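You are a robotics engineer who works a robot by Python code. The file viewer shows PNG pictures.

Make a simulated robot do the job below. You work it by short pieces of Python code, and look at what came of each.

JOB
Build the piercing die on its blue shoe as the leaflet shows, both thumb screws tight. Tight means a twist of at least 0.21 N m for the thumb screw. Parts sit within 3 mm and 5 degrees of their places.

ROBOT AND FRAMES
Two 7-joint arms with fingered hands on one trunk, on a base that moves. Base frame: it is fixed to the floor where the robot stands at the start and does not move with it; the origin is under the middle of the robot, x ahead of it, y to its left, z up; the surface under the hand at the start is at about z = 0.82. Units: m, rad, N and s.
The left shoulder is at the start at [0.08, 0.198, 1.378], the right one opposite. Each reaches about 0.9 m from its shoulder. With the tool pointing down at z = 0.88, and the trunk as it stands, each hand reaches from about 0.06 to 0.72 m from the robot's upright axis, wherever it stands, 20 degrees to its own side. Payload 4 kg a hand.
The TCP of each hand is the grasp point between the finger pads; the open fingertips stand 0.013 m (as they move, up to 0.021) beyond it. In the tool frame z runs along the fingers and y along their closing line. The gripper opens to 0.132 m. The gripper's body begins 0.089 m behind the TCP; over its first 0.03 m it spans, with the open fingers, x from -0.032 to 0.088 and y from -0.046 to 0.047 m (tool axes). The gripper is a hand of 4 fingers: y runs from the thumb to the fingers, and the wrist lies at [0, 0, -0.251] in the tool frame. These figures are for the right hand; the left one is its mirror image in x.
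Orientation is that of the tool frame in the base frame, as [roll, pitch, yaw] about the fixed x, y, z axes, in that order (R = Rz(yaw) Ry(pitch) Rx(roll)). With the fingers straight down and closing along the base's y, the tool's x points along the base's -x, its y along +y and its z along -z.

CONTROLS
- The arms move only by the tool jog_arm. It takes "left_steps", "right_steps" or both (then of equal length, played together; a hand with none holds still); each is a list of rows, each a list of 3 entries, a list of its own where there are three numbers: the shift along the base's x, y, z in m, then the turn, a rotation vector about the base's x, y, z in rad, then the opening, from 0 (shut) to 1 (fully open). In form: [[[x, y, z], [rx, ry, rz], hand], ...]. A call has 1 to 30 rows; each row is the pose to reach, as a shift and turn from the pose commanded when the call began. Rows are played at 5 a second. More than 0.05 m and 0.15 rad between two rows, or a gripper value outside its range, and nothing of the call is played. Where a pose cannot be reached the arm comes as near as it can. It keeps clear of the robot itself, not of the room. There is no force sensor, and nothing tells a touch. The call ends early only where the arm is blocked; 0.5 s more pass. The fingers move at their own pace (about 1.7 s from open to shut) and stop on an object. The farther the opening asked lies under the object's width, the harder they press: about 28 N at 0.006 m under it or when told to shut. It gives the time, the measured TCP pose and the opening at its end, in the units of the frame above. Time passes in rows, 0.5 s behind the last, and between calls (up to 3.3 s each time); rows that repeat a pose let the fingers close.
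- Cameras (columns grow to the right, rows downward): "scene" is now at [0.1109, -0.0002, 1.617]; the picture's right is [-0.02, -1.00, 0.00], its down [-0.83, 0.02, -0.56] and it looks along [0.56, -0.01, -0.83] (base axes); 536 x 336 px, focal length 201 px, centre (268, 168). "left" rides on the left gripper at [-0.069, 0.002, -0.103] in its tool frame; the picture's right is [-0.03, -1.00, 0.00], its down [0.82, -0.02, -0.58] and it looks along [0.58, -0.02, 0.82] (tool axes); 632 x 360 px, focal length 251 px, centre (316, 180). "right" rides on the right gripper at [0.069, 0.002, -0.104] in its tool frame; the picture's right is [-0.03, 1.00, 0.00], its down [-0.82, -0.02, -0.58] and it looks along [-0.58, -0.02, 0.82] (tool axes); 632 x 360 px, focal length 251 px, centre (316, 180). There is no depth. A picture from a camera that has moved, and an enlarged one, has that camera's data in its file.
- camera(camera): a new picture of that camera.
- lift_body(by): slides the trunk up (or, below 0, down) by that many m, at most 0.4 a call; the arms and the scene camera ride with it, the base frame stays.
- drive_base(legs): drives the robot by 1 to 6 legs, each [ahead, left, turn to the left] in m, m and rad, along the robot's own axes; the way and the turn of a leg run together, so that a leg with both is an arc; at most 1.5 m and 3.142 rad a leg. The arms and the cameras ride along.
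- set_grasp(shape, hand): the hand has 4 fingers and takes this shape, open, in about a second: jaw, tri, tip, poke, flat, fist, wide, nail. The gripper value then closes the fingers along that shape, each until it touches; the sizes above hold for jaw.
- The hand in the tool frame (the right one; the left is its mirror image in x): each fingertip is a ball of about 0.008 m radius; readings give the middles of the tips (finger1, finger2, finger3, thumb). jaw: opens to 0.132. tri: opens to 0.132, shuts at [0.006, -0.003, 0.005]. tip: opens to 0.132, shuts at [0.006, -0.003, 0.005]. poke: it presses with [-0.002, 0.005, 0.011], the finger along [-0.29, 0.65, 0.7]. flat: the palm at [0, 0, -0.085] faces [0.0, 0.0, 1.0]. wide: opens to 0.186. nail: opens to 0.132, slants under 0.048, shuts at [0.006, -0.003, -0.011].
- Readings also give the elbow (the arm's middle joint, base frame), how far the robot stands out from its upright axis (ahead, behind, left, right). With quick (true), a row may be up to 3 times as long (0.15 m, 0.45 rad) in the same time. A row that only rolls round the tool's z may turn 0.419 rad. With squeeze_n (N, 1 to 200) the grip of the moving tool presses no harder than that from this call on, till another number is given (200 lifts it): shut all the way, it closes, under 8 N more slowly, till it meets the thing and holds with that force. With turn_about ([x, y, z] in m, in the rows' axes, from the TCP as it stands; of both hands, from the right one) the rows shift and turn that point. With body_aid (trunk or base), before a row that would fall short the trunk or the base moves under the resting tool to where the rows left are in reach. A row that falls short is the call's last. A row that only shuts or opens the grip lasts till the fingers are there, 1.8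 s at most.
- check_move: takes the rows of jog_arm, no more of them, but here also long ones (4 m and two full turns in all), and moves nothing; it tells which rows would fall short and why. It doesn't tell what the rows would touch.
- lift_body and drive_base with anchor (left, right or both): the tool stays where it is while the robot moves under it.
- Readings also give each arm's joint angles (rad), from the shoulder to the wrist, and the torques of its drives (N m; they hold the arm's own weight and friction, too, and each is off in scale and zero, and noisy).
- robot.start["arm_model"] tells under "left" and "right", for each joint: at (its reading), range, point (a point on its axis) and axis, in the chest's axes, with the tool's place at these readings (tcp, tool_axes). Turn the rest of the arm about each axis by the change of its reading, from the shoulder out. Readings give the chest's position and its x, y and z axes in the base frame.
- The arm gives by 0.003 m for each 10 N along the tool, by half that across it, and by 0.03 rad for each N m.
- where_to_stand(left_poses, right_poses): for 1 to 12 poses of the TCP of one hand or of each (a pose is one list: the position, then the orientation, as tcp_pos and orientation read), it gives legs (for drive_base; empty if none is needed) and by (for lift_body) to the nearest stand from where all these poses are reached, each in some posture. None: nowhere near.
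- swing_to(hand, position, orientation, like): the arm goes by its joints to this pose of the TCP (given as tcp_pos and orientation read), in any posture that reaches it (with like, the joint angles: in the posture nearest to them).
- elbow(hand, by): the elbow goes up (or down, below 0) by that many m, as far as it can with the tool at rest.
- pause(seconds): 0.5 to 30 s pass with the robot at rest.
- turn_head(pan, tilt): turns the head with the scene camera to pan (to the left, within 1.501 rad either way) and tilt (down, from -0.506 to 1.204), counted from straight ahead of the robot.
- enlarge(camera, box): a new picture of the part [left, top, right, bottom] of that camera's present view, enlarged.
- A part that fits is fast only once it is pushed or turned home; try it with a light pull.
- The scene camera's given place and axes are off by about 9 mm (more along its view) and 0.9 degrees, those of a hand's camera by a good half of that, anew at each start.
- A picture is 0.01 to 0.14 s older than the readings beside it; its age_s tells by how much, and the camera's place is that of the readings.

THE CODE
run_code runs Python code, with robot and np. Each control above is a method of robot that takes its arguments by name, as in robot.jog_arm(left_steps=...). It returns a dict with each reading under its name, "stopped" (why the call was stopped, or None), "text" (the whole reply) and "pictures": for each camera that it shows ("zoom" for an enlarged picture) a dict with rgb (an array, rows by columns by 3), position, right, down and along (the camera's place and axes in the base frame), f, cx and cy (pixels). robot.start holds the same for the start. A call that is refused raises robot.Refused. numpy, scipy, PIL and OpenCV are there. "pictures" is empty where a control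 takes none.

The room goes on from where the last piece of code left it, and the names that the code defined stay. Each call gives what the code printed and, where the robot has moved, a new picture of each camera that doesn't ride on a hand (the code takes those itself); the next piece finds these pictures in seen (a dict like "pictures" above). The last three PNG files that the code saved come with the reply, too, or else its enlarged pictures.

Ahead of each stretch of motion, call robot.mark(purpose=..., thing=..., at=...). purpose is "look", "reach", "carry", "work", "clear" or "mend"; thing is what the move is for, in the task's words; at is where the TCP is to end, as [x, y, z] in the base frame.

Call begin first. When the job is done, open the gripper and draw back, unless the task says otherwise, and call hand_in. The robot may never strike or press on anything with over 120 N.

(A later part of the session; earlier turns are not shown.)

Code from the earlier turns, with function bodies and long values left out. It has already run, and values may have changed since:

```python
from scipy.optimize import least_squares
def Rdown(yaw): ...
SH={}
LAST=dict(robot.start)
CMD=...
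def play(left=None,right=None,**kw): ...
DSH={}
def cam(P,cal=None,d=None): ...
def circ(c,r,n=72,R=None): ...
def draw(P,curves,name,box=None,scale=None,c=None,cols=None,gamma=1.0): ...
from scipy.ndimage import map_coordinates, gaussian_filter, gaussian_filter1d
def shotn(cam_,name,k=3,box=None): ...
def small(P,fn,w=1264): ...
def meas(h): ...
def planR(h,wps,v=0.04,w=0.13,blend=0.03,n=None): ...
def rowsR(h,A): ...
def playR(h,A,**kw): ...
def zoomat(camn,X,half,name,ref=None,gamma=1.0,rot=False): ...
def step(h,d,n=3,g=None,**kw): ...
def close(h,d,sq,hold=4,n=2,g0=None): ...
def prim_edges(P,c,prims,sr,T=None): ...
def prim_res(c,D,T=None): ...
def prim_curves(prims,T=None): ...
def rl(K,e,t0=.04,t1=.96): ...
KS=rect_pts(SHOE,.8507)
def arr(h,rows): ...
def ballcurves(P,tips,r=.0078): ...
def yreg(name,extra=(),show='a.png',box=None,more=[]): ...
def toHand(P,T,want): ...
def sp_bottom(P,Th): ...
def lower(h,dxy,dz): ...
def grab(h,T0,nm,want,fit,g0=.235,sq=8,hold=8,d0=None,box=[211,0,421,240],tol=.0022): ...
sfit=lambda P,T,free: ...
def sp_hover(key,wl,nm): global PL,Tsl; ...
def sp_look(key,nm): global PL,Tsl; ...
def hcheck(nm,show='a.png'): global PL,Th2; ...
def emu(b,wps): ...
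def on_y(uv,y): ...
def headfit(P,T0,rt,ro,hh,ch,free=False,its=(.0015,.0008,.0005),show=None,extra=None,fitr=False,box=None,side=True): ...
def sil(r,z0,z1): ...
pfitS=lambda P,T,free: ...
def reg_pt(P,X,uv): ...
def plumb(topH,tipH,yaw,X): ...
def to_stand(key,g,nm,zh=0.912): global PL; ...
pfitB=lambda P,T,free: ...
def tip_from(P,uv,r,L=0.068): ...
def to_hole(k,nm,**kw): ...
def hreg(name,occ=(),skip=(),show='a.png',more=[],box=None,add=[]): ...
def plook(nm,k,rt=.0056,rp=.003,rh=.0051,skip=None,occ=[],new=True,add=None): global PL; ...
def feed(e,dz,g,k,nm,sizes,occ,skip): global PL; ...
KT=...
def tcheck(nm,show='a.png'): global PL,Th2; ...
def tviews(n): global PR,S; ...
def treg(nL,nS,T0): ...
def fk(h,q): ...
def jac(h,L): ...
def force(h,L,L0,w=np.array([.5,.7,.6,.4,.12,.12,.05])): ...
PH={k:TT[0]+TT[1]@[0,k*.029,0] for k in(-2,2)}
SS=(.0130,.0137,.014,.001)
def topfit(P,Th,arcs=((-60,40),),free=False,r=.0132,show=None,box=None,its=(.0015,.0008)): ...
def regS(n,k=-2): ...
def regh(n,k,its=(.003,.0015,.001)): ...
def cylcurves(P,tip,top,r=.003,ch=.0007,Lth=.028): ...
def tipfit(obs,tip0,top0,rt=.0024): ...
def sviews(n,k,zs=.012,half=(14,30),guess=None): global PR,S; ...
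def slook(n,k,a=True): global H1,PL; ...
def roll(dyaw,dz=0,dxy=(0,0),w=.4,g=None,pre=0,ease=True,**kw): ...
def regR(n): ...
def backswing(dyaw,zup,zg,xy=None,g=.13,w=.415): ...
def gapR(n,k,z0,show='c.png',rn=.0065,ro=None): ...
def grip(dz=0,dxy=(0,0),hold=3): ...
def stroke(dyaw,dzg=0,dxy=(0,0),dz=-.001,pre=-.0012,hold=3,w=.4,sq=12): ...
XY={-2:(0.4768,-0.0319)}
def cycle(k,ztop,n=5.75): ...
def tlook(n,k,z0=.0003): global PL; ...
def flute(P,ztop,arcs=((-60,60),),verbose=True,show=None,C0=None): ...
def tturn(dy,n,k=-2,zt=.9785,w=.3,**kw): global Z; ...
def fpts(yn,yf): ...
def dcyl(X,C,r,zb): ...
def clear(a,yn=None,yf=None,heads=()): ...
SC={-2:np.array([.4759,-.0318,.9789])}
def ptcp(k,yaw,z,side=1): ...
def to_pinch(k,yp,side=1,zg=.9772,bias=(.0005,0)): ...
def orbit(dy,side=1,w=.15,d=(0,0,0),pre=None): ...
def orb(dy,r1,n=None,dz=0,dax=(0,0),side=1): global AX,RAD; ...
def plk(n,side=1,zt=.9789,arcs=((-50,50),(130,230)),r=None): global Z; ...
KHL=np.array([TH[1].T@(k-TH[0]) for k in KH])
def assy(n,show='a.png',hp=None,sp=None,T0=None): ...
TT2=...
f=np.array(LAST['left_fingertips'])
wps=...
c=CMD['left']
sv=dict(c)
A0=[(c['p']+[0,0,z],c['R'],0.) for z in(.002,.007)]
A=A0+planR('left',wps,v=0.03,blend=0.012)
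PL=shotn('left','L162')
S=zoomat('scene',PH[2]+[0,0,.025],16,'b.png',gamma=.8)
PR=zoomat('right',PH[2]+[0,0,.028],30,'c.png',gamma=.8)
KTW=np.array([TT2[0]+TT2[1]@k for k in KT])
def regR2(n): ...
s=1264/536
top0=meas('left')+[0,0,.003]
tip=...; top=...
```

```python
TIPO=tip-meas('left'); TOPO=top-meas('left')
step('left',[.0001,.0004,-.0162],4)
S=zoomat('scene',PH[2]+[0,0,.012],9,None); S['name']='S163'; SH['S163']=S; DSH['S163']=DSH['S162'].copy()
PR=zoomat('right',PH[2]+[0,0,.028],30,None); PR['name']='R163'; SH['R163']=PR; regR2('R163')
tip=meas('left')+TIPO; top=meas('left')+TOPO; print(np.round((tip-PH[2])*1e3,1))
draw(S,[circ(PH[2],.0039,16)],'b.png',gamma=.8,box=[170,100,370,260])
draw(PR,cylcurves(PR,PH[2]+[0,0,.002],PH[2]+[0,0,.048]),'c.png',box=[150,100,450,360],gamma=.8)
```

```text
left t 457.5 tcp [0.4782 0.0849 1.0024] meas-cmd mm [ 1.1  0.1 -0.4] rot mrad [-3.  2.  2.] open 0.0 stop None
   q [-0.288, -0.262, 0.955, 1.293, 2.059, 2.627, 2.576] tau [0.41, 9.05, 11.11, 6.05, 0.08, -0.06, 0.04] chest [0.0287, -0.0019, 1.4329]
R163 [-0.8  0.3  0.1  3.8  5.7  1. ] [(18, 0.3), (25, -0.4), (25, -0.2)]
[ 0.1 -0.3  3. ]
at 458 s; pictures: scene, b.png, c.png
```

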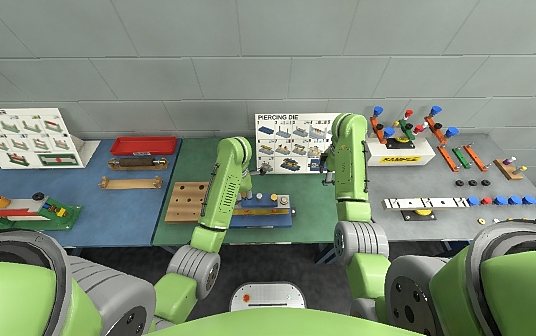

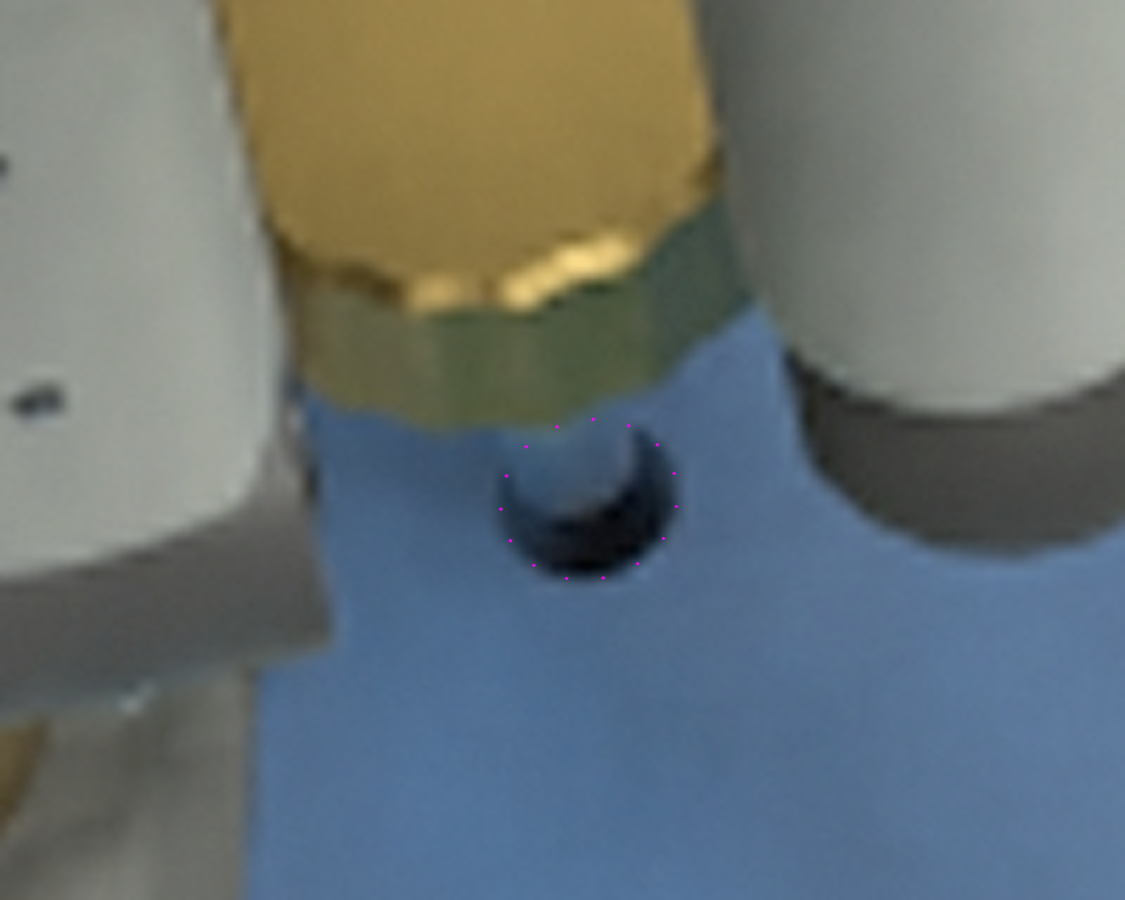

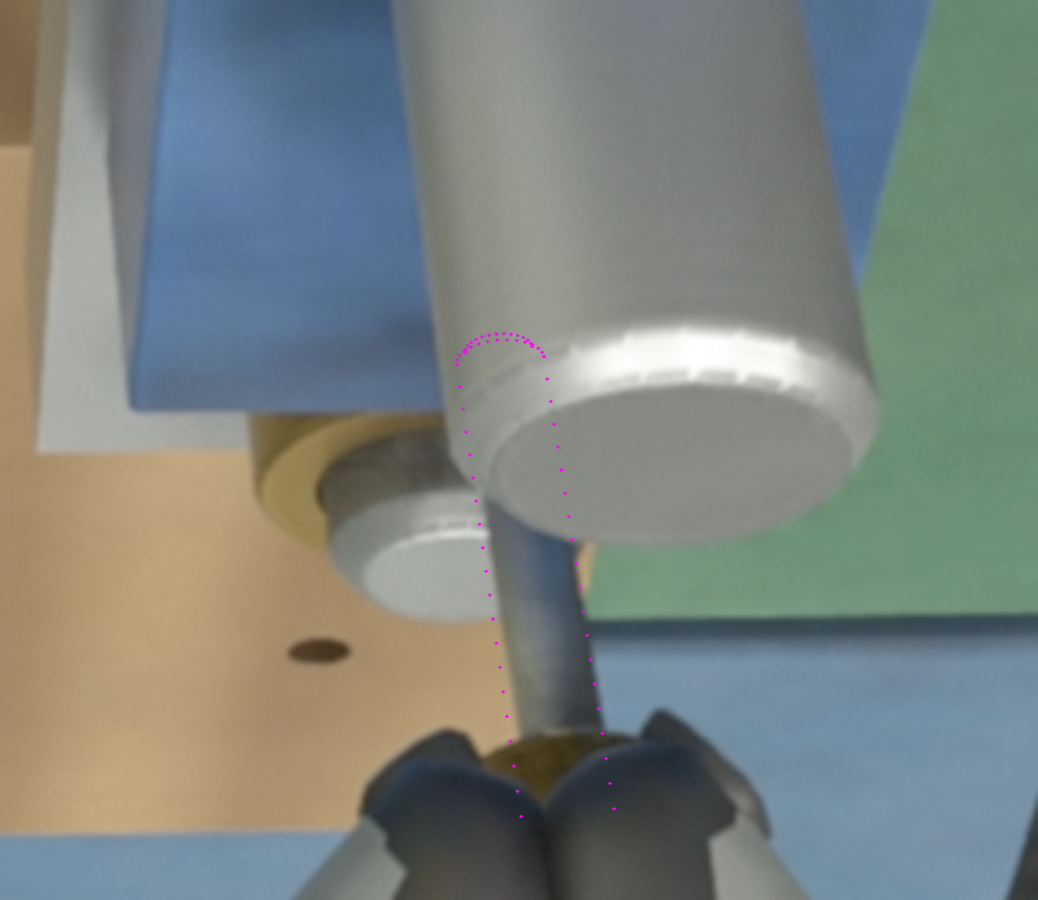

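```python
play(left=arr('left',[([-.0001,-.0003,-z],None) for z in(.0015,.004,.008,.013,.0175,.0205,.022)]))
PL=shotn('left','L164',3,[211,0,421,240]); flute(PL,.984,show='a.png'); print(LAST['left_fingertips'],LAST["left joints allow a turn about the tool's z of"])
S=zoomat('scene',PH[2]+[0,0,.012],14,'b.png',gamma=.8)
PR=zoomat('right',PH[2]+[0,0,.028],30,'c.png',gamma=.8)
```

```text
left t 459.3 tcp [0.4758 0.0838 0.9823] meas-cmd mm [-1.2 -0.7  1.5] rot mrad [-0.  0.  1.] open 0.0 stop None
   q [-0.293, -0.234, 0.859, 1.33, 2.122, 2.546, 2.644] tau [0.16, 8.38, 9.5, 5.0, 0.41, 0.26, -0.03] chest [0.0284, -0.0017, 1.433]
L164 flute world 2.5 hand 19.2 amp 0.20 r 12.67 mad 0.13 hand yaw 103.3 centre in hand [-0.7 -0.2 -1.5]
[[-0.0176, 0.0032, 0.0025], [0.0182, 0.003, 0.0037], [0.0178, -0.0034, 0.0042], [-0.0174, -0.0054, 0.004]] [5.934, -0.524]
at 459 s; pictures: scene, a.png, b.png, c.png
```

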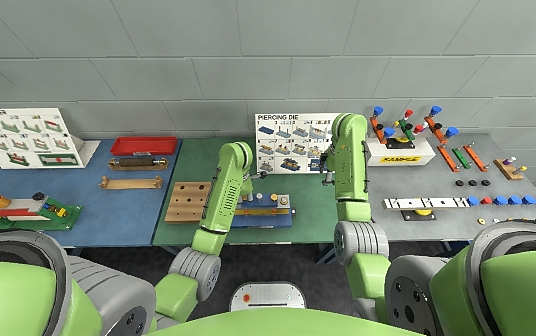

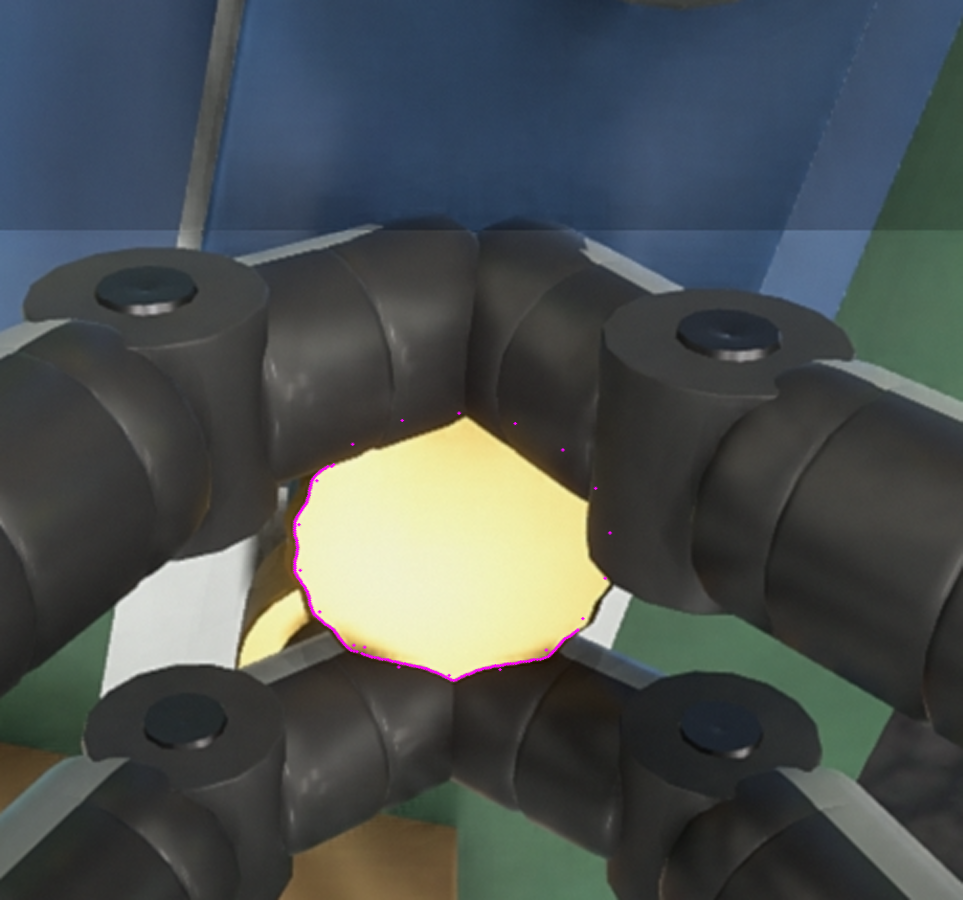

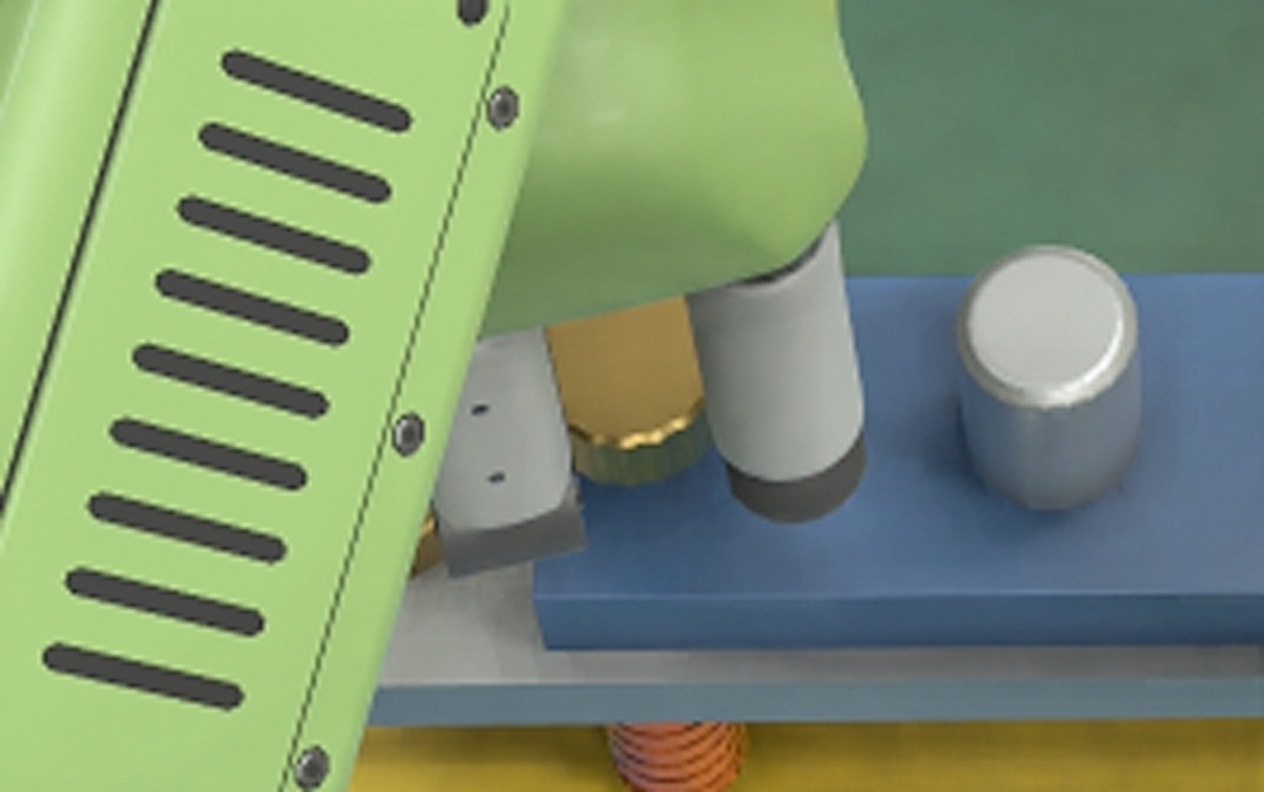

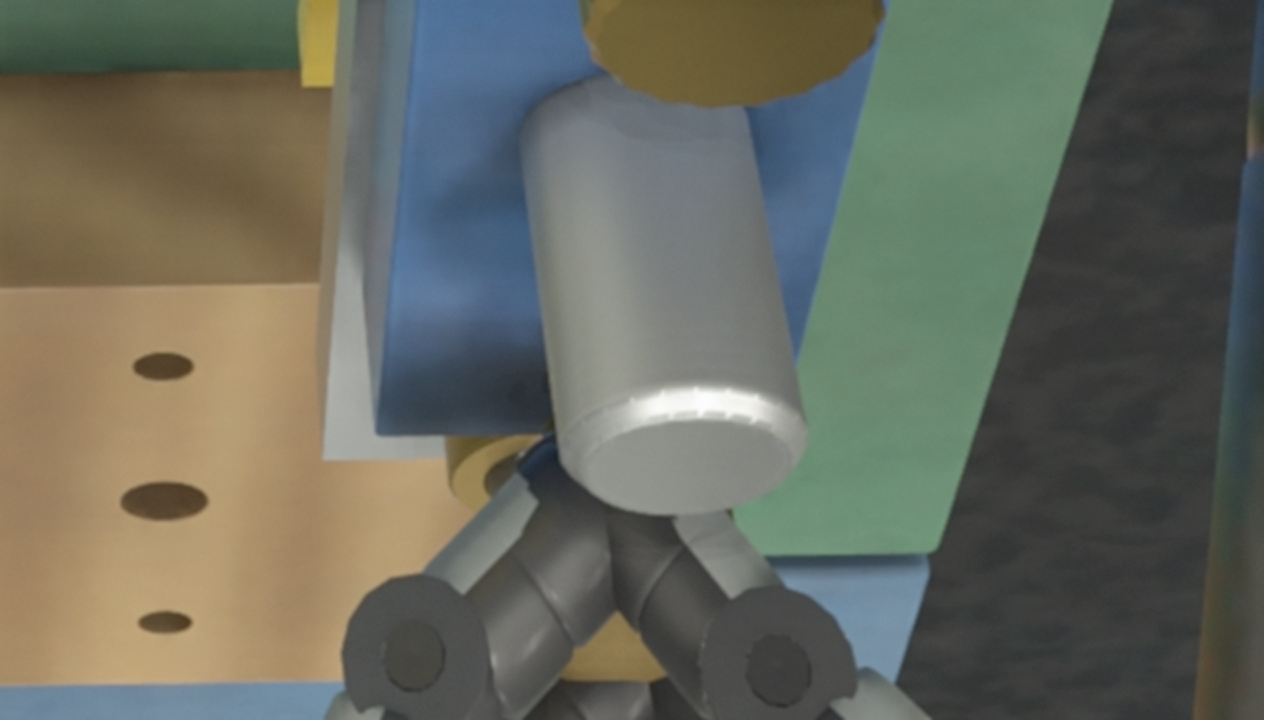

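```python
XY[2]=(0.4771,0.0843)
def backswing(dyaw,zup,zg,xy=None,g=.13,w=.415,g0=.095):
    c=CMD['left']; N=int(np.ceil((dyaw-.22)/w)); ys=np.r_[.08,.08+(dyaw-.22)*np.arange(1,N+1)/N,dyaw]
    xy=c['p'][:2] if xy is None else np.array(xy); A=[np.r_[c['p'],c['yaw'],g0]]
    for i,y in enumerate(ys):
        z=zup if i<len(ys)-3 else zup-.0007 if i==len(ys)-3 else zup-.0014 if i==len(ys)-2 else zg; u=(i+1)/len(ys)
        A.append(np.r_[c['p'][:2]*(1-u)+xy*u,z,c['yaw']+y,g])
    return np.array(A)
def topR(n,z0,show='c.png'):
    P=zoomat('right',PH[2]+[0,0,.022],30,None); P['name']=n; SH[n]=P; regR2(n); c=cam(P); v=c['position']-PH[2]; a=np.degrees(np.arctan2(v[1],v[0]))
    y=np.r_[PH[2][0],z0]; mk2=lambda y:[('c',[y[0],PH[2][1],y[1]],.0134,(a+115,a+245))]
    for sr in(.0015,.001,.0007):
        D=prim_edges(P,c,mk2(y),sr)
        if not D: break
        y=least_squares(lambda u:np.concatenate(prim_res(c,[(mk2(u)[0],D[0][1])])),y,x_scale=1e-3,loss='soft_l1',f_scale=.5).x
    print(n,'far top edge',np.round(y,4))
    if show: draw(P,[circ([y[0],PH[2][1],y[1]],.0134,40)]+prim_curves([rl(KTW,i) for i in range(3)]),show,gamma=.8,box=[150,120,450,360])
    return y[1]
robot.mark(purpose='work',thing='thumb screw',at=[0.4771,0.0843,0.977])
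r=play(left=roll(-5.82,dz=-.0009,pre=0,w=.415,dxy=(0,-.0001)))
if not r['stopped'] and 'short' not in r['text']:
    play(left=backswing(5.82,.9875,.9812,xy=XY[2]))
    topR('R165',.983); PL=shotn('left','L165',3,[211,0,421,240]); flute(PL,.983,show='a.png'); print(LAST['left_fingertips'],LAST["left joints allow a turn about the tool's z of"])
```

```text
left t 462.9 tcp [0.477  0.0843 0.9805] meas-cmd mm [-0.  -0.1  0.6] rot mrad [-3.  4.  1.] open 0.0 stop None
   q [-0.291, -0.518, 1.552, 0.677, 2.419, 2.117, -2.883] tau [0.12, 9.12, 12.82, 6.32, 0.23, -0.47, 0.02] chest [0.0282, -0.0017, 1.4276]
left t 467.3 tcp [0.4752 0.0833 0.9817] meas-cmd mm [-1.9 -1.   0.5] rot mrad [-1.  7.  9.] open 0.0173 stop None
   q [-0.293, -0.126, 0.639, 1.491, 2.009, 2.686, 2.536] tau [-0.15, 8.59, 9.81, 5.96, 0.05, 0.02, 0.04] chest [0.03, -0.0024, 1.4331]
R165 [-0.8  0.3  0.1  2.5  5.5  1. ] [(15, 0.3), (28, -0.3), (26, -0.2)]
R165 far top edge [0.4764 0.983 ]
L165 flute world 13.6 hand 10.0 amp 0.20 r 12.73 mad 0.03 hand yaw 103.6 centre in hand [-0.2  1.4 -2.1]
[[-0.0181, 0.0166, 0.0044], [0.0182, 0.0162, 0.0058], [0.0179, -0.0166, 0.0056], [-0.0175, -0.0165, 0.005]] [5.934, -0.524]
at 467 s; pictures: scene, c.png, a.png
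```

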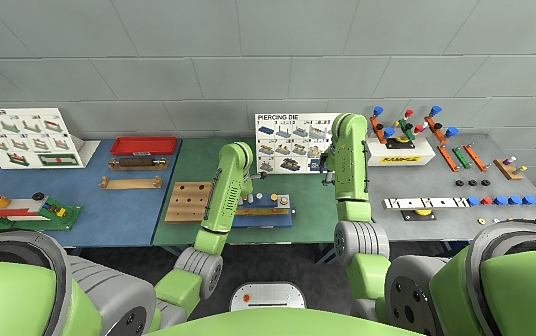

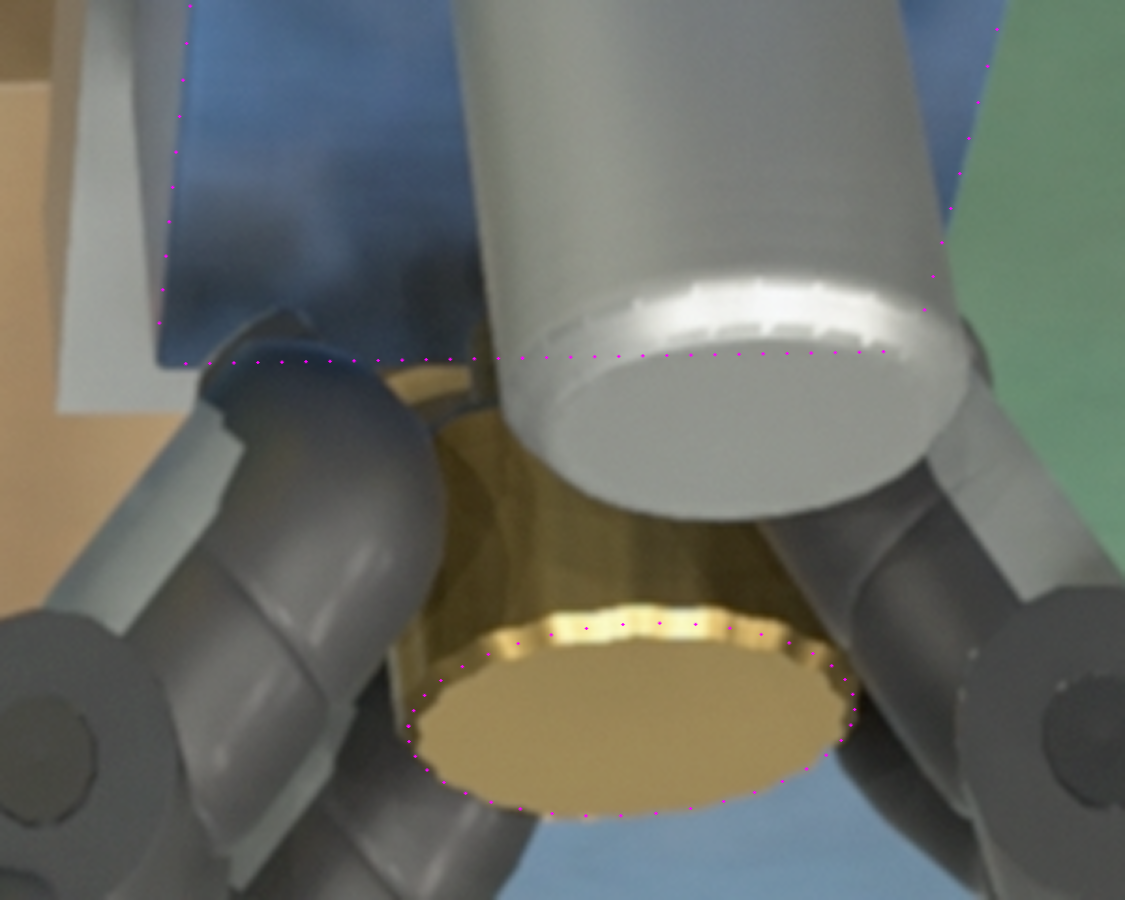

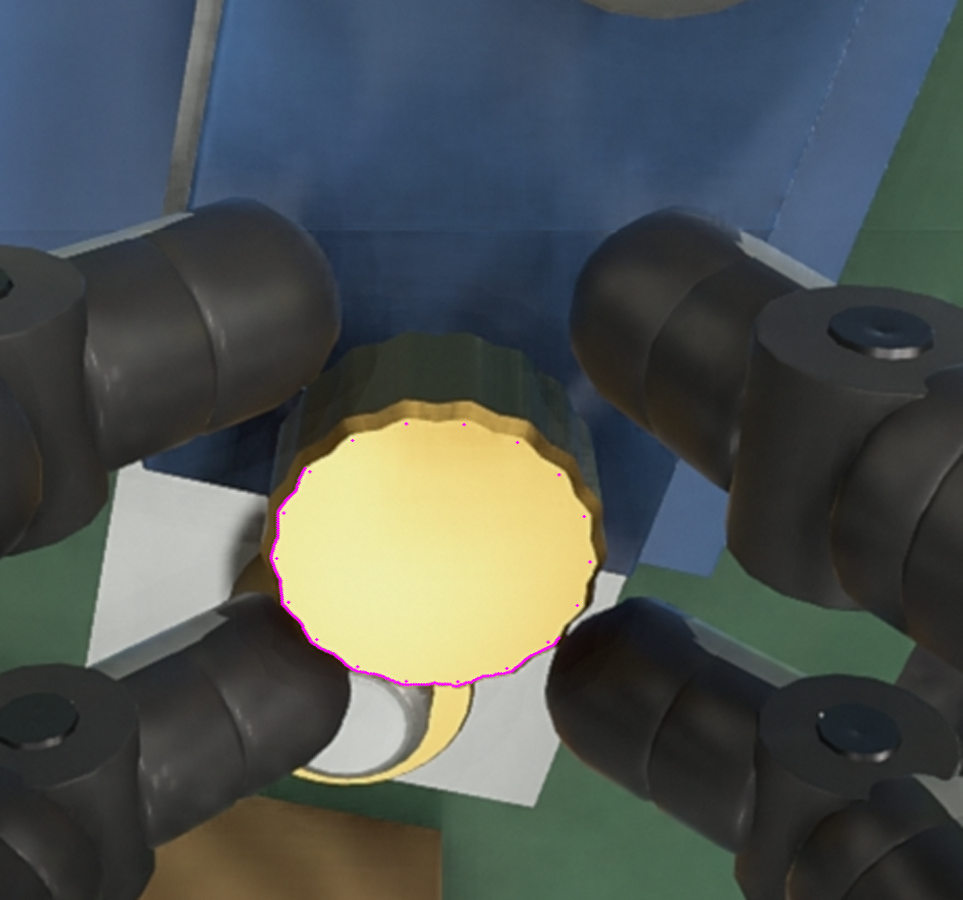

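```python
def cycle2(ztop,n=5.82):
    r=stroke(-n,dz=-.0009,pre=-.0002,w=.415)
    if r['stopped'] or 'short' in r['text']: return False
    r=play(left=backswing(n,.9868,ztop-.0009-.0014,xy=XY[2])); return not r['stopped']
ok=cycle2(.9830) and cycle2(.9821)
topR('R166',.9812); PL=shotn('left','L166',3,[211,0,421,240]); flute(PL,.981,show=None)
```

```text
left t 472.3 tcp [0.4768 0.0843 0.9794] meas-cmd mm [-0.3  0.  -0.7] rot mrad [ 2. -2.  1.] open 0.0001 stop None
   q [-0.297, -0.511, 1.497, 0.744, 2.396, 2.143, -2.894] tau [0.03, 8.79, 12.09, 6.25, 0.27, -0.05, -0.01] chest [0.0301, -0.0018, 1.428]
left t 476.8 tcp [0.4752 0.0846 0.9803] meas-cmd mm [-1.9  0.3 -0.4] rot mrad [ 6. -1.  2.] open 0.0163 stop None
   q [-0.297, -0.103, 0.592, 1.527, 1.984, 2.704, 2.513] tau [-0.09, 8.74, 9.76, 5.86, -0.01, 0.05, -0.01] chest [0.0289, -0.0033, 1.4338]
left t 481.6 tcp [0.4765 0.0853 0.9792] meas-cmd mm [-0.6  1.  -0.4] rot mrad [ 1. -1. -0.] open 0.0 stop None
   q [-0.293, -0.511, 1.492, 0.74, 2.407, 2.128, -2.89] tau [1.52, 9.22, 12.57, 6.77, -0.52, -0.76, 0.01] chest [0.0276, -0.0021, 1.4308]
left t 486.1 tcp [0.4774 0.0833 0.9801] meas-cmd mm [ 0.3 -1.   0.3] rot mrad [-2.  3.  4.] open 0.017 stop None
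   q [-0.293, -0.087, 0.572, 1.531, 1.984, 2.71, 2.508] tau [-0.14, 8.64, 9.73, 5.89, 0.1, -0.03, 0.0] chest [0.0293, -0.0024, 1.434]
R166 [-0.8  0.3  0.1 -0.8  7.1  1. ] [(8, -0.0), (29, -0.0), (26, 0.2)]
R166 far top edge [0.4761 0.9809]
L166 flute world 12.5 hand 9.2 amp 0.20 r 12.85 mad 0.04 hand yaw 103.3 centre in hand [ 1.  -1.2 -0.1]
at 486 s; pictures: scene, c.png
```

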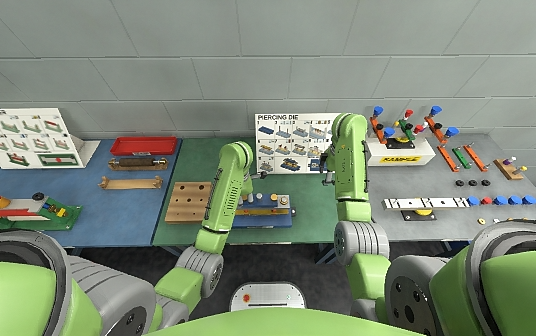

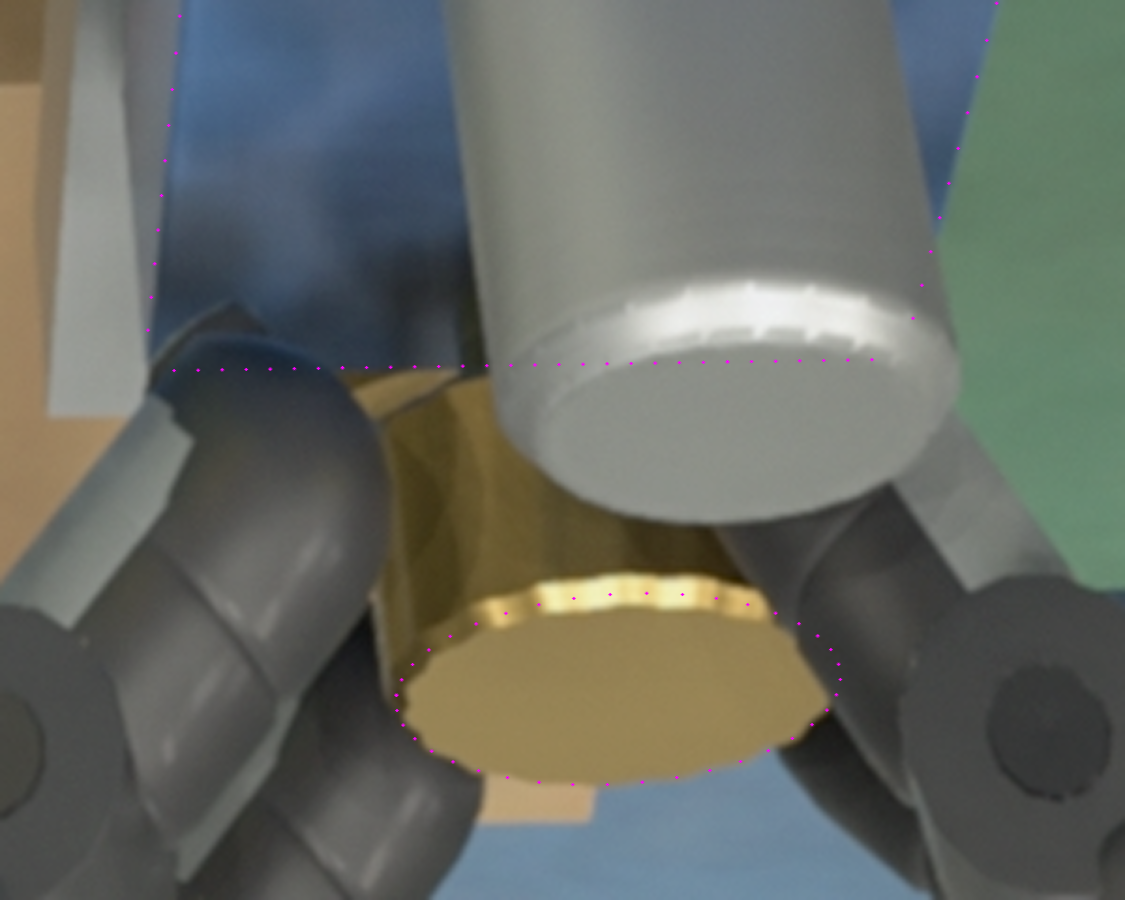

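```python
ok=cycle2(.9811) and cycle2(.9802)
topR('R167',.9791); PL=shotn('left','L167',3,[211,0,421,240]); flute(PL,.9793,show='a.png')
Tn=assy('S167','b.png',hp=[('l',KHL[0],KHL[1],.35,.97),('l',KHL[1],KHL[2],.04,.96),('l',KHL[2],KHL[3],.01,.15)],sp=[rl(KS,3,.04,.96),rl(KS,2,.3,.97)])
```

```text
left t 490.8 tcp [0.4763 0.0845 0.9782] meas-cmd mm [-0.8  0.2 -0.5] rot mrad [-3. -0. -9.] open 0.0001 stop None
   q [-0.293, -0.508, 1.485, 0.747, 2.407, 2.133, -2.899] tau [-0.8, 8.38, 12.7, 6.68, 1.0, 0.17, -0.02] chest [0.0282, -0.0014, 1.4309]
left t 495.1 tcp [0.4762 0.0852 0.9794] meas-cmd mm [-0.9  0.9  0.6] rot mrad [-1. -3.  5.] open 0.0161 stop None
   q [-0.295, -0.112, 0.606, 1.513, 2.009, 2.679, 2.539] tau [-0.12, 8.81, 9.77, 5.72, 0.1, -0.03, 0.02] chest [0.0281, -0.0023, 1.4326]
left t 499.7 tcp [0.4757 0.0851 0.9774] meas-cmd mm [-1.4  0.8 -0.3] rot mrad [-2.  2. -3.] open 0.0 stop None
   q [-0.291, -0.51, 1.499, 0.724, 2.416, 2.119, -2.89] tau [0.02, 7.05, 11.31, 5.84, 0.43, 0.04, 0.01] chest [0.0282, -0.0019, 1.4318]
left t 504.1 tcp [0.4757 0.0848 0.9777] meas-cmd mm [-1.4  0.5 -0.2] rot mrad [-0.  5.  3.] open 0.0169 stop None
   q [-0.291, -0.08, 0.548, 1.545, 1.986, 2.71, 2.508] tau [0.42, 8.73, 9.98, 5.95, 0.13, -0.08, 0.05] chest [0.0287, -0.0038, 1.4321]
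Traceback (most recent call last):
  File "code270", line 2, in <module>
    topR('R167',.9791); PL=shotn('left','L167',3,[211,0,421,240]); flute(PL,.9793,show='a.png')
    ~~~~^^^^^^^^^^^^^^
  File "code268", line 10, in topR
    P=zoomat('right',PH[2]+[0,0,.022],30,None); P['name']=n; SH[n]=P; regR2(n); c=cam(P); v=c['position']-PH[2]; a=np.degrees(np.arctan2(v[1],v[0]))
                                                                      ~~~~~^^^
  File "code265", line 6, in regR2
    x=least_squares(lambda x:np.concatenate(prim_res(cam(P,d=mk(x)),D)),[0,0],x_scale=1e-3,loss='soft_l1',f_scale=.5).x; d=mk(x)
      ~~~~~~~~~~~~~^^^^^^^^^^^^^^^^^^^^^^^^^^^^^^^^^^^^^^^^^^^^^^^^^^^^^^^^^^^^^^^^^^^^^^^^^^^^^^^^^^^^^^^^^^^^^^^^^^
  File "code265", line 6, in <lambda>
    x=least_squares(lambda x:np.concatenate(prim_res(cam(P,d=mk(x)),D)),[0,0],x_scale=1e-3,loss='soft_l1',f_scale=.5).x; d=mk(x)
                             ~~~~~~~~~~~~~~^^^^^^^^^^^^^^^^^^^^^^^^^^^^
ValueError: need at least one array to concatenate
at 504 s; pictures: scene, 2091_zoom.png
```

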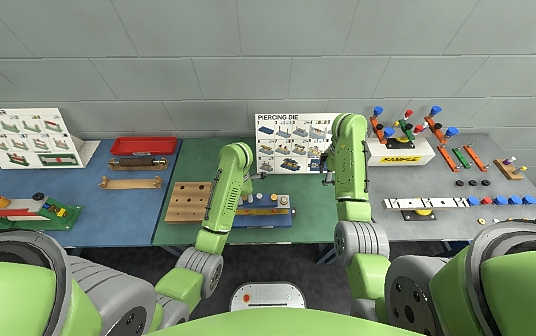

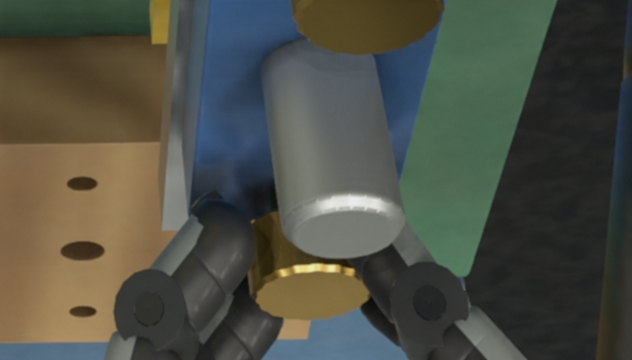

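```python
def colprof(P,x0,x1,y0,y1):
    F=np.asarray(P['rgb'],float)[y0:y1,x0:x1].mean(1); g=np.linalg.norm(gaussian_filter1d(F,1,axis=0,order=1),axis=1); i=g[1:-1].argmax()+1
    return y0+i+.5*(g[i-1]-g[i+1])/(g[i-1]-2*g[i]+g[i+1])
for n in('R165','R166','R167'):
    P=SH[n]; a=colprof(P,332,346,250,266); b=colprof(P,300,322,312,345); print(n,round(a,1),round(b,1),round(b-a,1))
PL=shotn('left','L167',3,[211,0,421,240]); flute(PL,.9793,show='a.png')
Tn=assy('S167','b.png',hp=[('l',KHL[0],KHL[1],.35,.97),('l',KHL[1],KHL[2],.04,.96),('l',KHL[2],KHL[3],.01,.15)],sp=[rl(KS,3,.04,.96),rl(KS,2,.3,.97)])
```

```text
R165 258.0 337.5 79.5
R166 259.0 328.7 69.8
R167 258.1 319.1 61.0
L167 flute world 9.8 hand 6.5 amp 0.21 r 12.69 mad 0.02 hand yaw 103.3 centre in hand [-0.7 -0.2 -1.8]
reg2 S167 [ 0.   0.  -0.  -0.1 -0.1 -0.2] 0 [(30, 0.0), (26, -0.0)]
obj [0.4796 0.0264 0.9388] rot mrad [   3.2   -1.5 3103.3] [(13, 0.1), (22, -0.0), (27, -0.1)]
{'left end': [7.7, 0.3], 'centre': [3.7, 0.4], 'right end': [-0.3, 0.5]}
at 504 s; pictures: a.png, b.png
```

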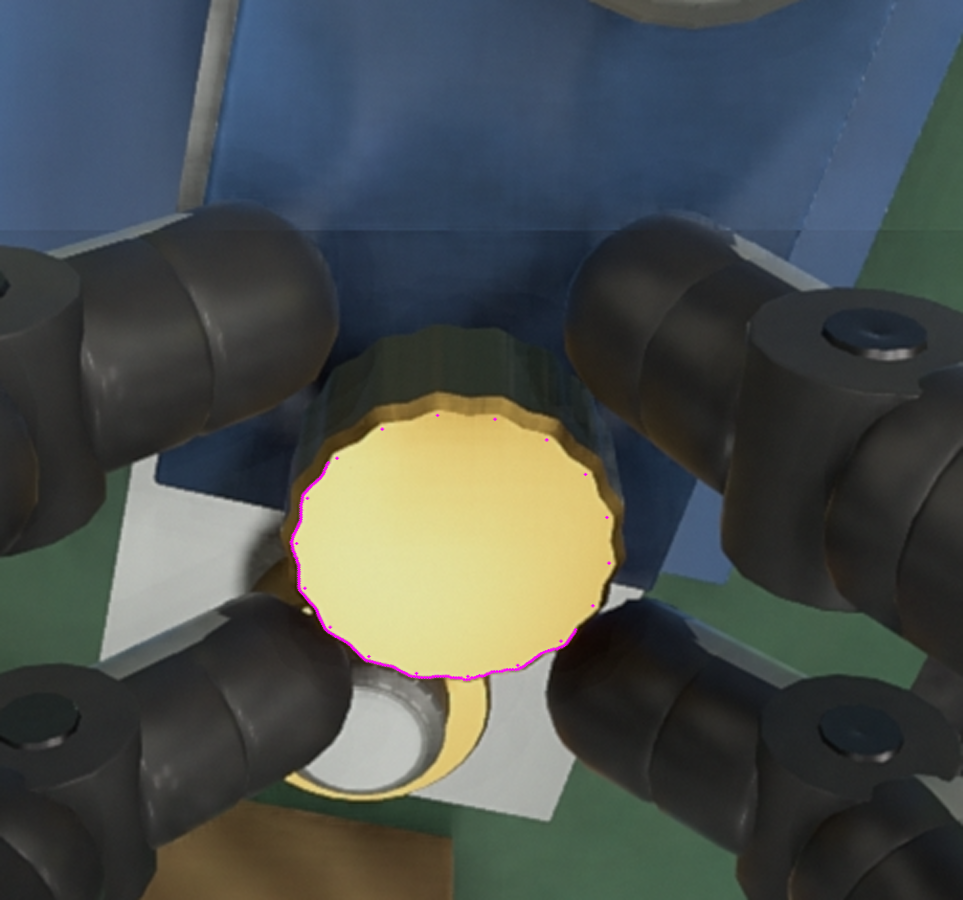

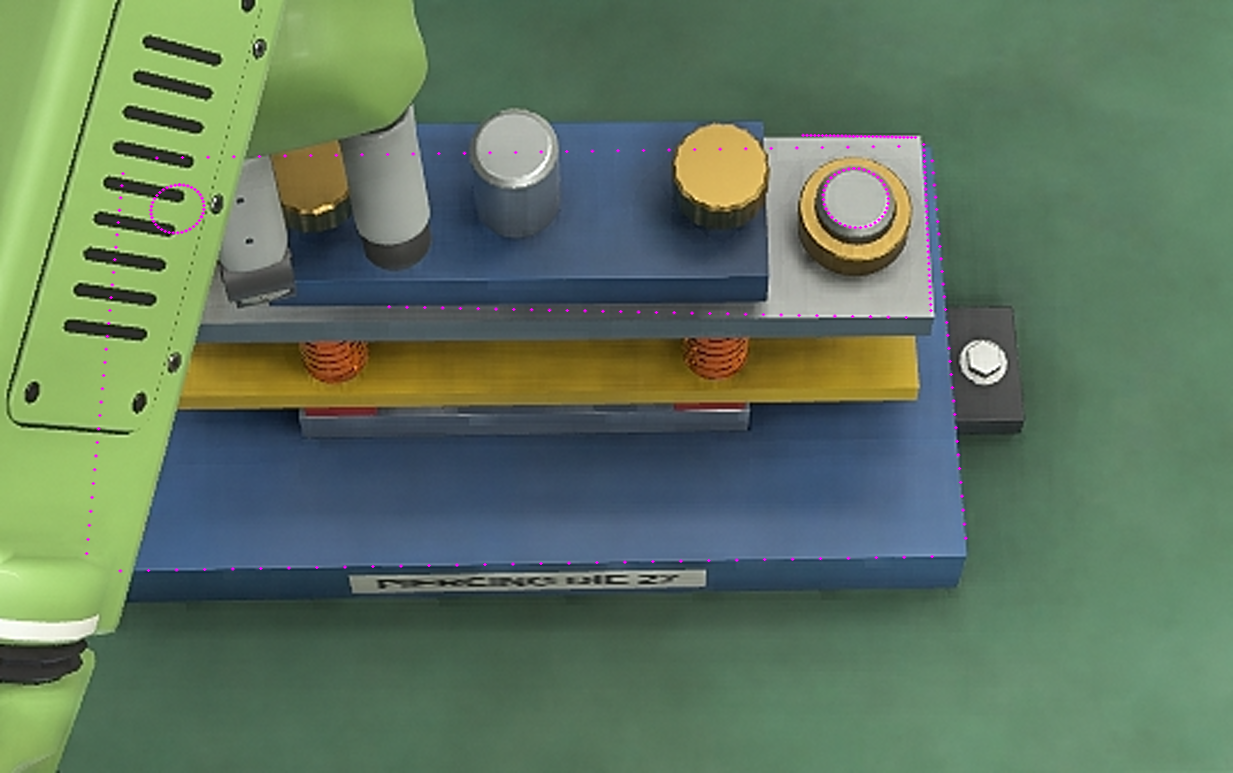

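```python
stroke(-3.9,dz=-.0005,pre=0,w=.4,sq=200)
Z=zoomat('left',meas('left')+[0,0,.002],30,'a.png'); Z['name']='Z168'; SH['Z168']=Z; flute(Z,.9787); print('j7',LAST['left_joint torques'][6],LAST['left_fingertips'],CMD['left']['yaw'])
```

```text
left t 507.8 tcp [0.4762 0.0831 0.9776] meas-cmd mm [-0.9 -1.2  0.2] rot mrad [ 2. -2.  3.] open 0.0 stop None
   q [-0.297, -0.421, 1.244, 0.986, 2.314, 2.272, -1.052] tau [0.18, 8.35, 11.81, 6.67, 0.22, -0.24, -0.02] chest [0.0284, -0.0025, 1.4322]
Z168 flute world 8.0 hand 8.0 amp 0.21 r 12.70 mad 0.01 hand yaw -120.0 centre in hand [-0.9 -0.4 -1.9]
j7 -0.02 [[-0.0173, 0.0062, 0.0054], [0.0175, 0.0054, 0.0039], [0.018, -0.0046, 0.0045], [-0.0194, -0.0029, 0.0035]] -2.099999999999999
at 508 s; pictures: scene, a.png
```

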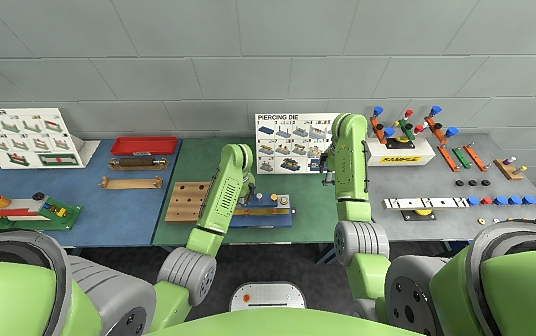

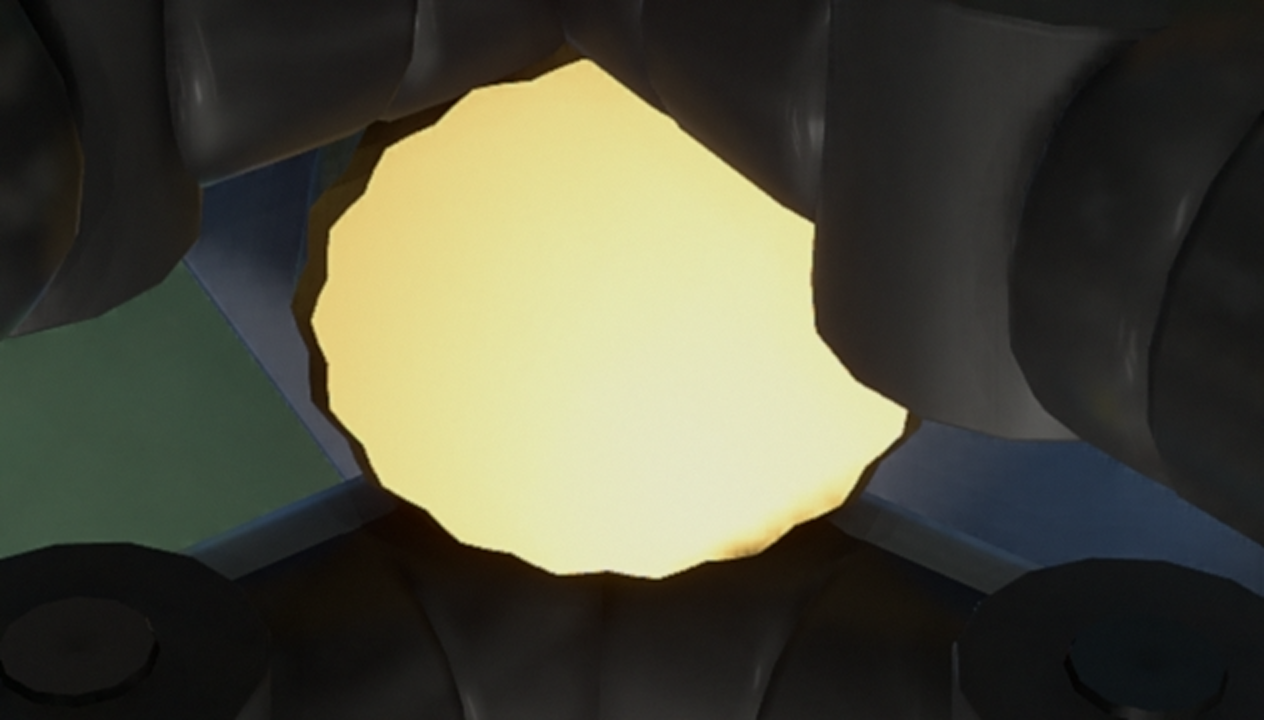

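```python
tturn(-.524,169,k=2,zt=.9786)
```

```text
left t 508.5 tcp [0.4767 0.0842 0.9768] meas-cmd mm [-0.4 -0.1 -0.6] rot mrad [-3.  2.  3.] open 0.0 stop None
   q [-0.291, -0.447, 1.314, 0.915, 2.347, 2.232, -1.553] tau [0.44, 10.22, 12.79, 6.85, 0.1, -0.61, -0.1] chest [0.027, -0.002, 1.4323]
Z169 flute world 8.5 hand 18.5 amp 0.19 r 12.78 mad 0.04 hand yaw -150.0 centre in hand [-0.4 -0.8 -0.3]
j7 -0.1 [[-0.0177, 0.0069, 0.0049], [0.018, 0.0038, 0.0042], [0.018, -0.0046, 0.0045], [-0.0189, -0.0019, 0.0031]]
at 509 s; pictures: scene, a.png
```

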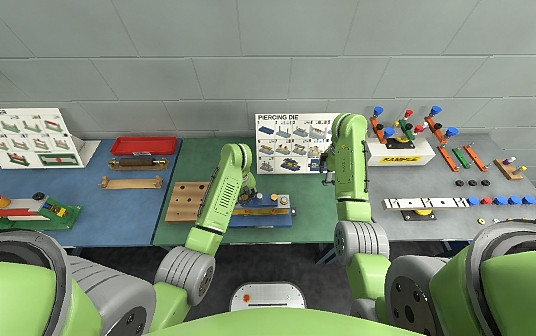

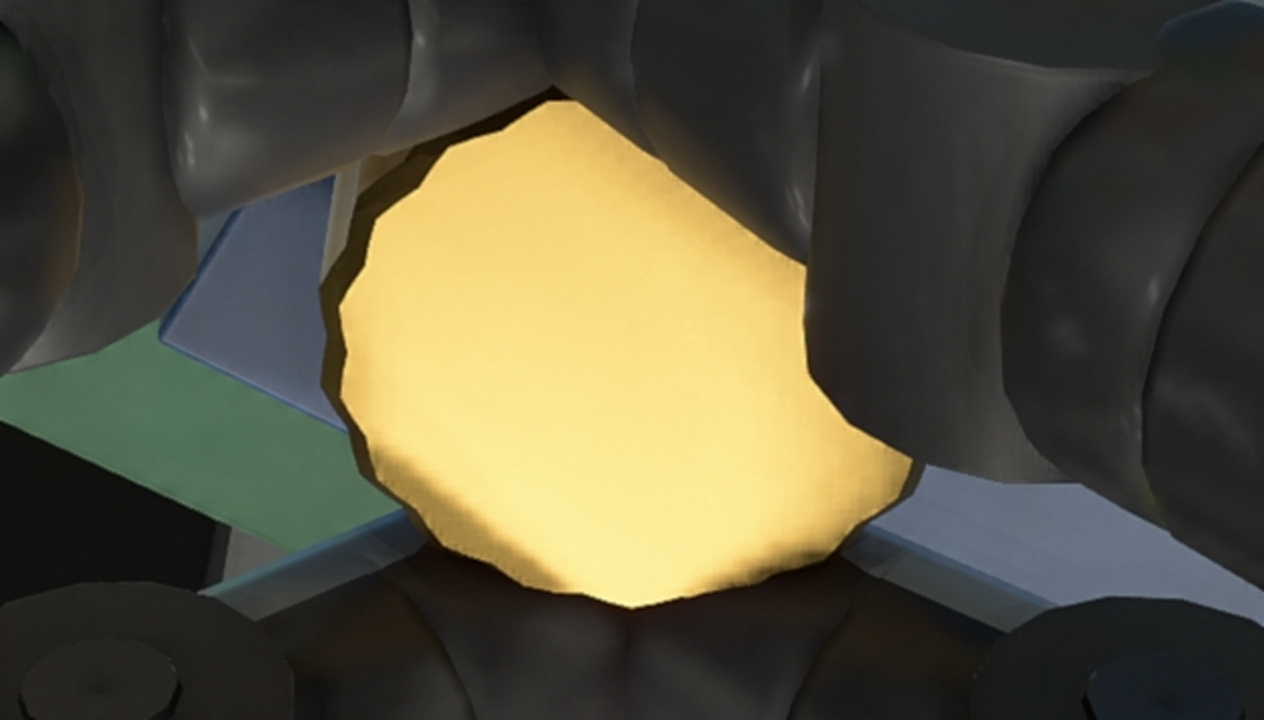

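```python
SC[2]=np.array([.4768,.0843,.9789])
A=to_pinch(2,-.62,side=-1,bias=(.0005,0),zg=.9766); A[0,4]=.08; A[1,4]=.09; A[1,3]=A[0,3]+.05
A[2:-5,3]=np.linspace(A[1,3],A[-6,3],len(A)-6)[1:]
for a in A: print(np.round(a,4),clear(a,heads=[SC[2],SC[-2]]))
print(np.round(np.diff(A[:,3]),3))
```

```text
[ 0.4771  0.0843  0.9774 -2.624   0.08  ] [-0.1 -0.7 54.1]
[ 0.4771  0.0843  0.9875 -2.574   0.09  ] [ 6.8  0.4 58.3]
[ 0.4772  0.0843  0.988  -2.2405  0.13  ] [ 8.8  2.1 59.1]
[ 0.4772  0.0843  0.9885 -1.907   0.13  ] [16.3  2.3 67.6]
[ 0.4772  0.0843  0.989  -1.5735  0.13  ] [22.5  2.6 76.7]
[ 0.4773  0.0843  0.9895 -1.24    0.2   ] [16.1  5.7 67.3]
[ 0.4761  0.0867  0.989  -1.1036  0.27  ] [15.6  7.8 64.3]
[ 0.4727  0.0909  0.988  -0.961   0.28  ] [16.7  5.8 63.5]
[ 0.4677  0.0945  0.985  -0.8184  0.28  ] [14.4  3.7 62.8]
[ 0.4639  0.0955  0.981  -0.6944  0.27  ] [10.7  2.7 60.7]
[ 0.4627  0.0948  0.9766 -0.62    0.26  ] [ 6.9  2.1 58.3]
[0.05  0.333 0.333 0.333 0.333 0.136 0.143 0.143 0.124 0.074]
at 509 s; pictures: none, as the robot has not moved
```

```python
robot.mark(purpose='work',thing='thumb screw',at=[float(x) for x in A[-1][:3]])
play(left=A); TAU0=np.array(LAST['left_joint torques']); RAD=.018
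plk(170,side=-1)
PL=shotn('left','L170',3,[211,0,421,240]); T=headfit(PL,(SC[2],np.eye(3)),*SS,show=None,its=(.002,.001,.0008)); draw(PL,ballcurves(PL,LAST['left_fingertips'])+[circ(T[0],.013,40),circ(T[0]-[0,0,.007],.0137,40)],'b.png',box=[100,350,560,720],gamma=.7)
S=zoomat('scene',PH[2]+[0,0,.012],14,'c.png',gamma=.8)
```

```text
left t 511.8 tcp [0.4609 0.0942 0.9755] meas-cmd mm [-1.8 -0.6 -1.1] rot mrad [1. 2. 2.] open 0.0339 stop None
   q [-0.281, -0.365, 0.984, 1.29, 2.19, 2.456, 0.283] tau [-0.32, 7.37, 10.04, 5.99, -0.08, 0.06, 0.04] chest [0.0291, -0.0017, 1.4322]
Z170 flute world 9.4 hand 4.8 amp 0.21 r 12.58 mad 0.02 hand yaw -35.3 centre in hand [17.1 -1.1 -4.5]
F [0. 0. 0.] j7 0.02 about screw 0.02 [[-0.0181, 0.0254, 0.0046], [0.0179, 0.0253, 0.0044], [0.0181, -0.0254, 0.0054], [-0.0183, -0.0253, 0.0061]]
L170 top [0.4765 0.0829 0.9759] rt 13.00 ro 13.70 axis [-0.  0.  1.] in hand [19.8 -1.2 -1.5] [(37, 0.1, 0.9), (12, -0.5, 2.6), (38, -0.3, 0.6), (38, 0.1, 0.8)]
at 512 s; pictures: scene, a.png, b.png, c.png
```

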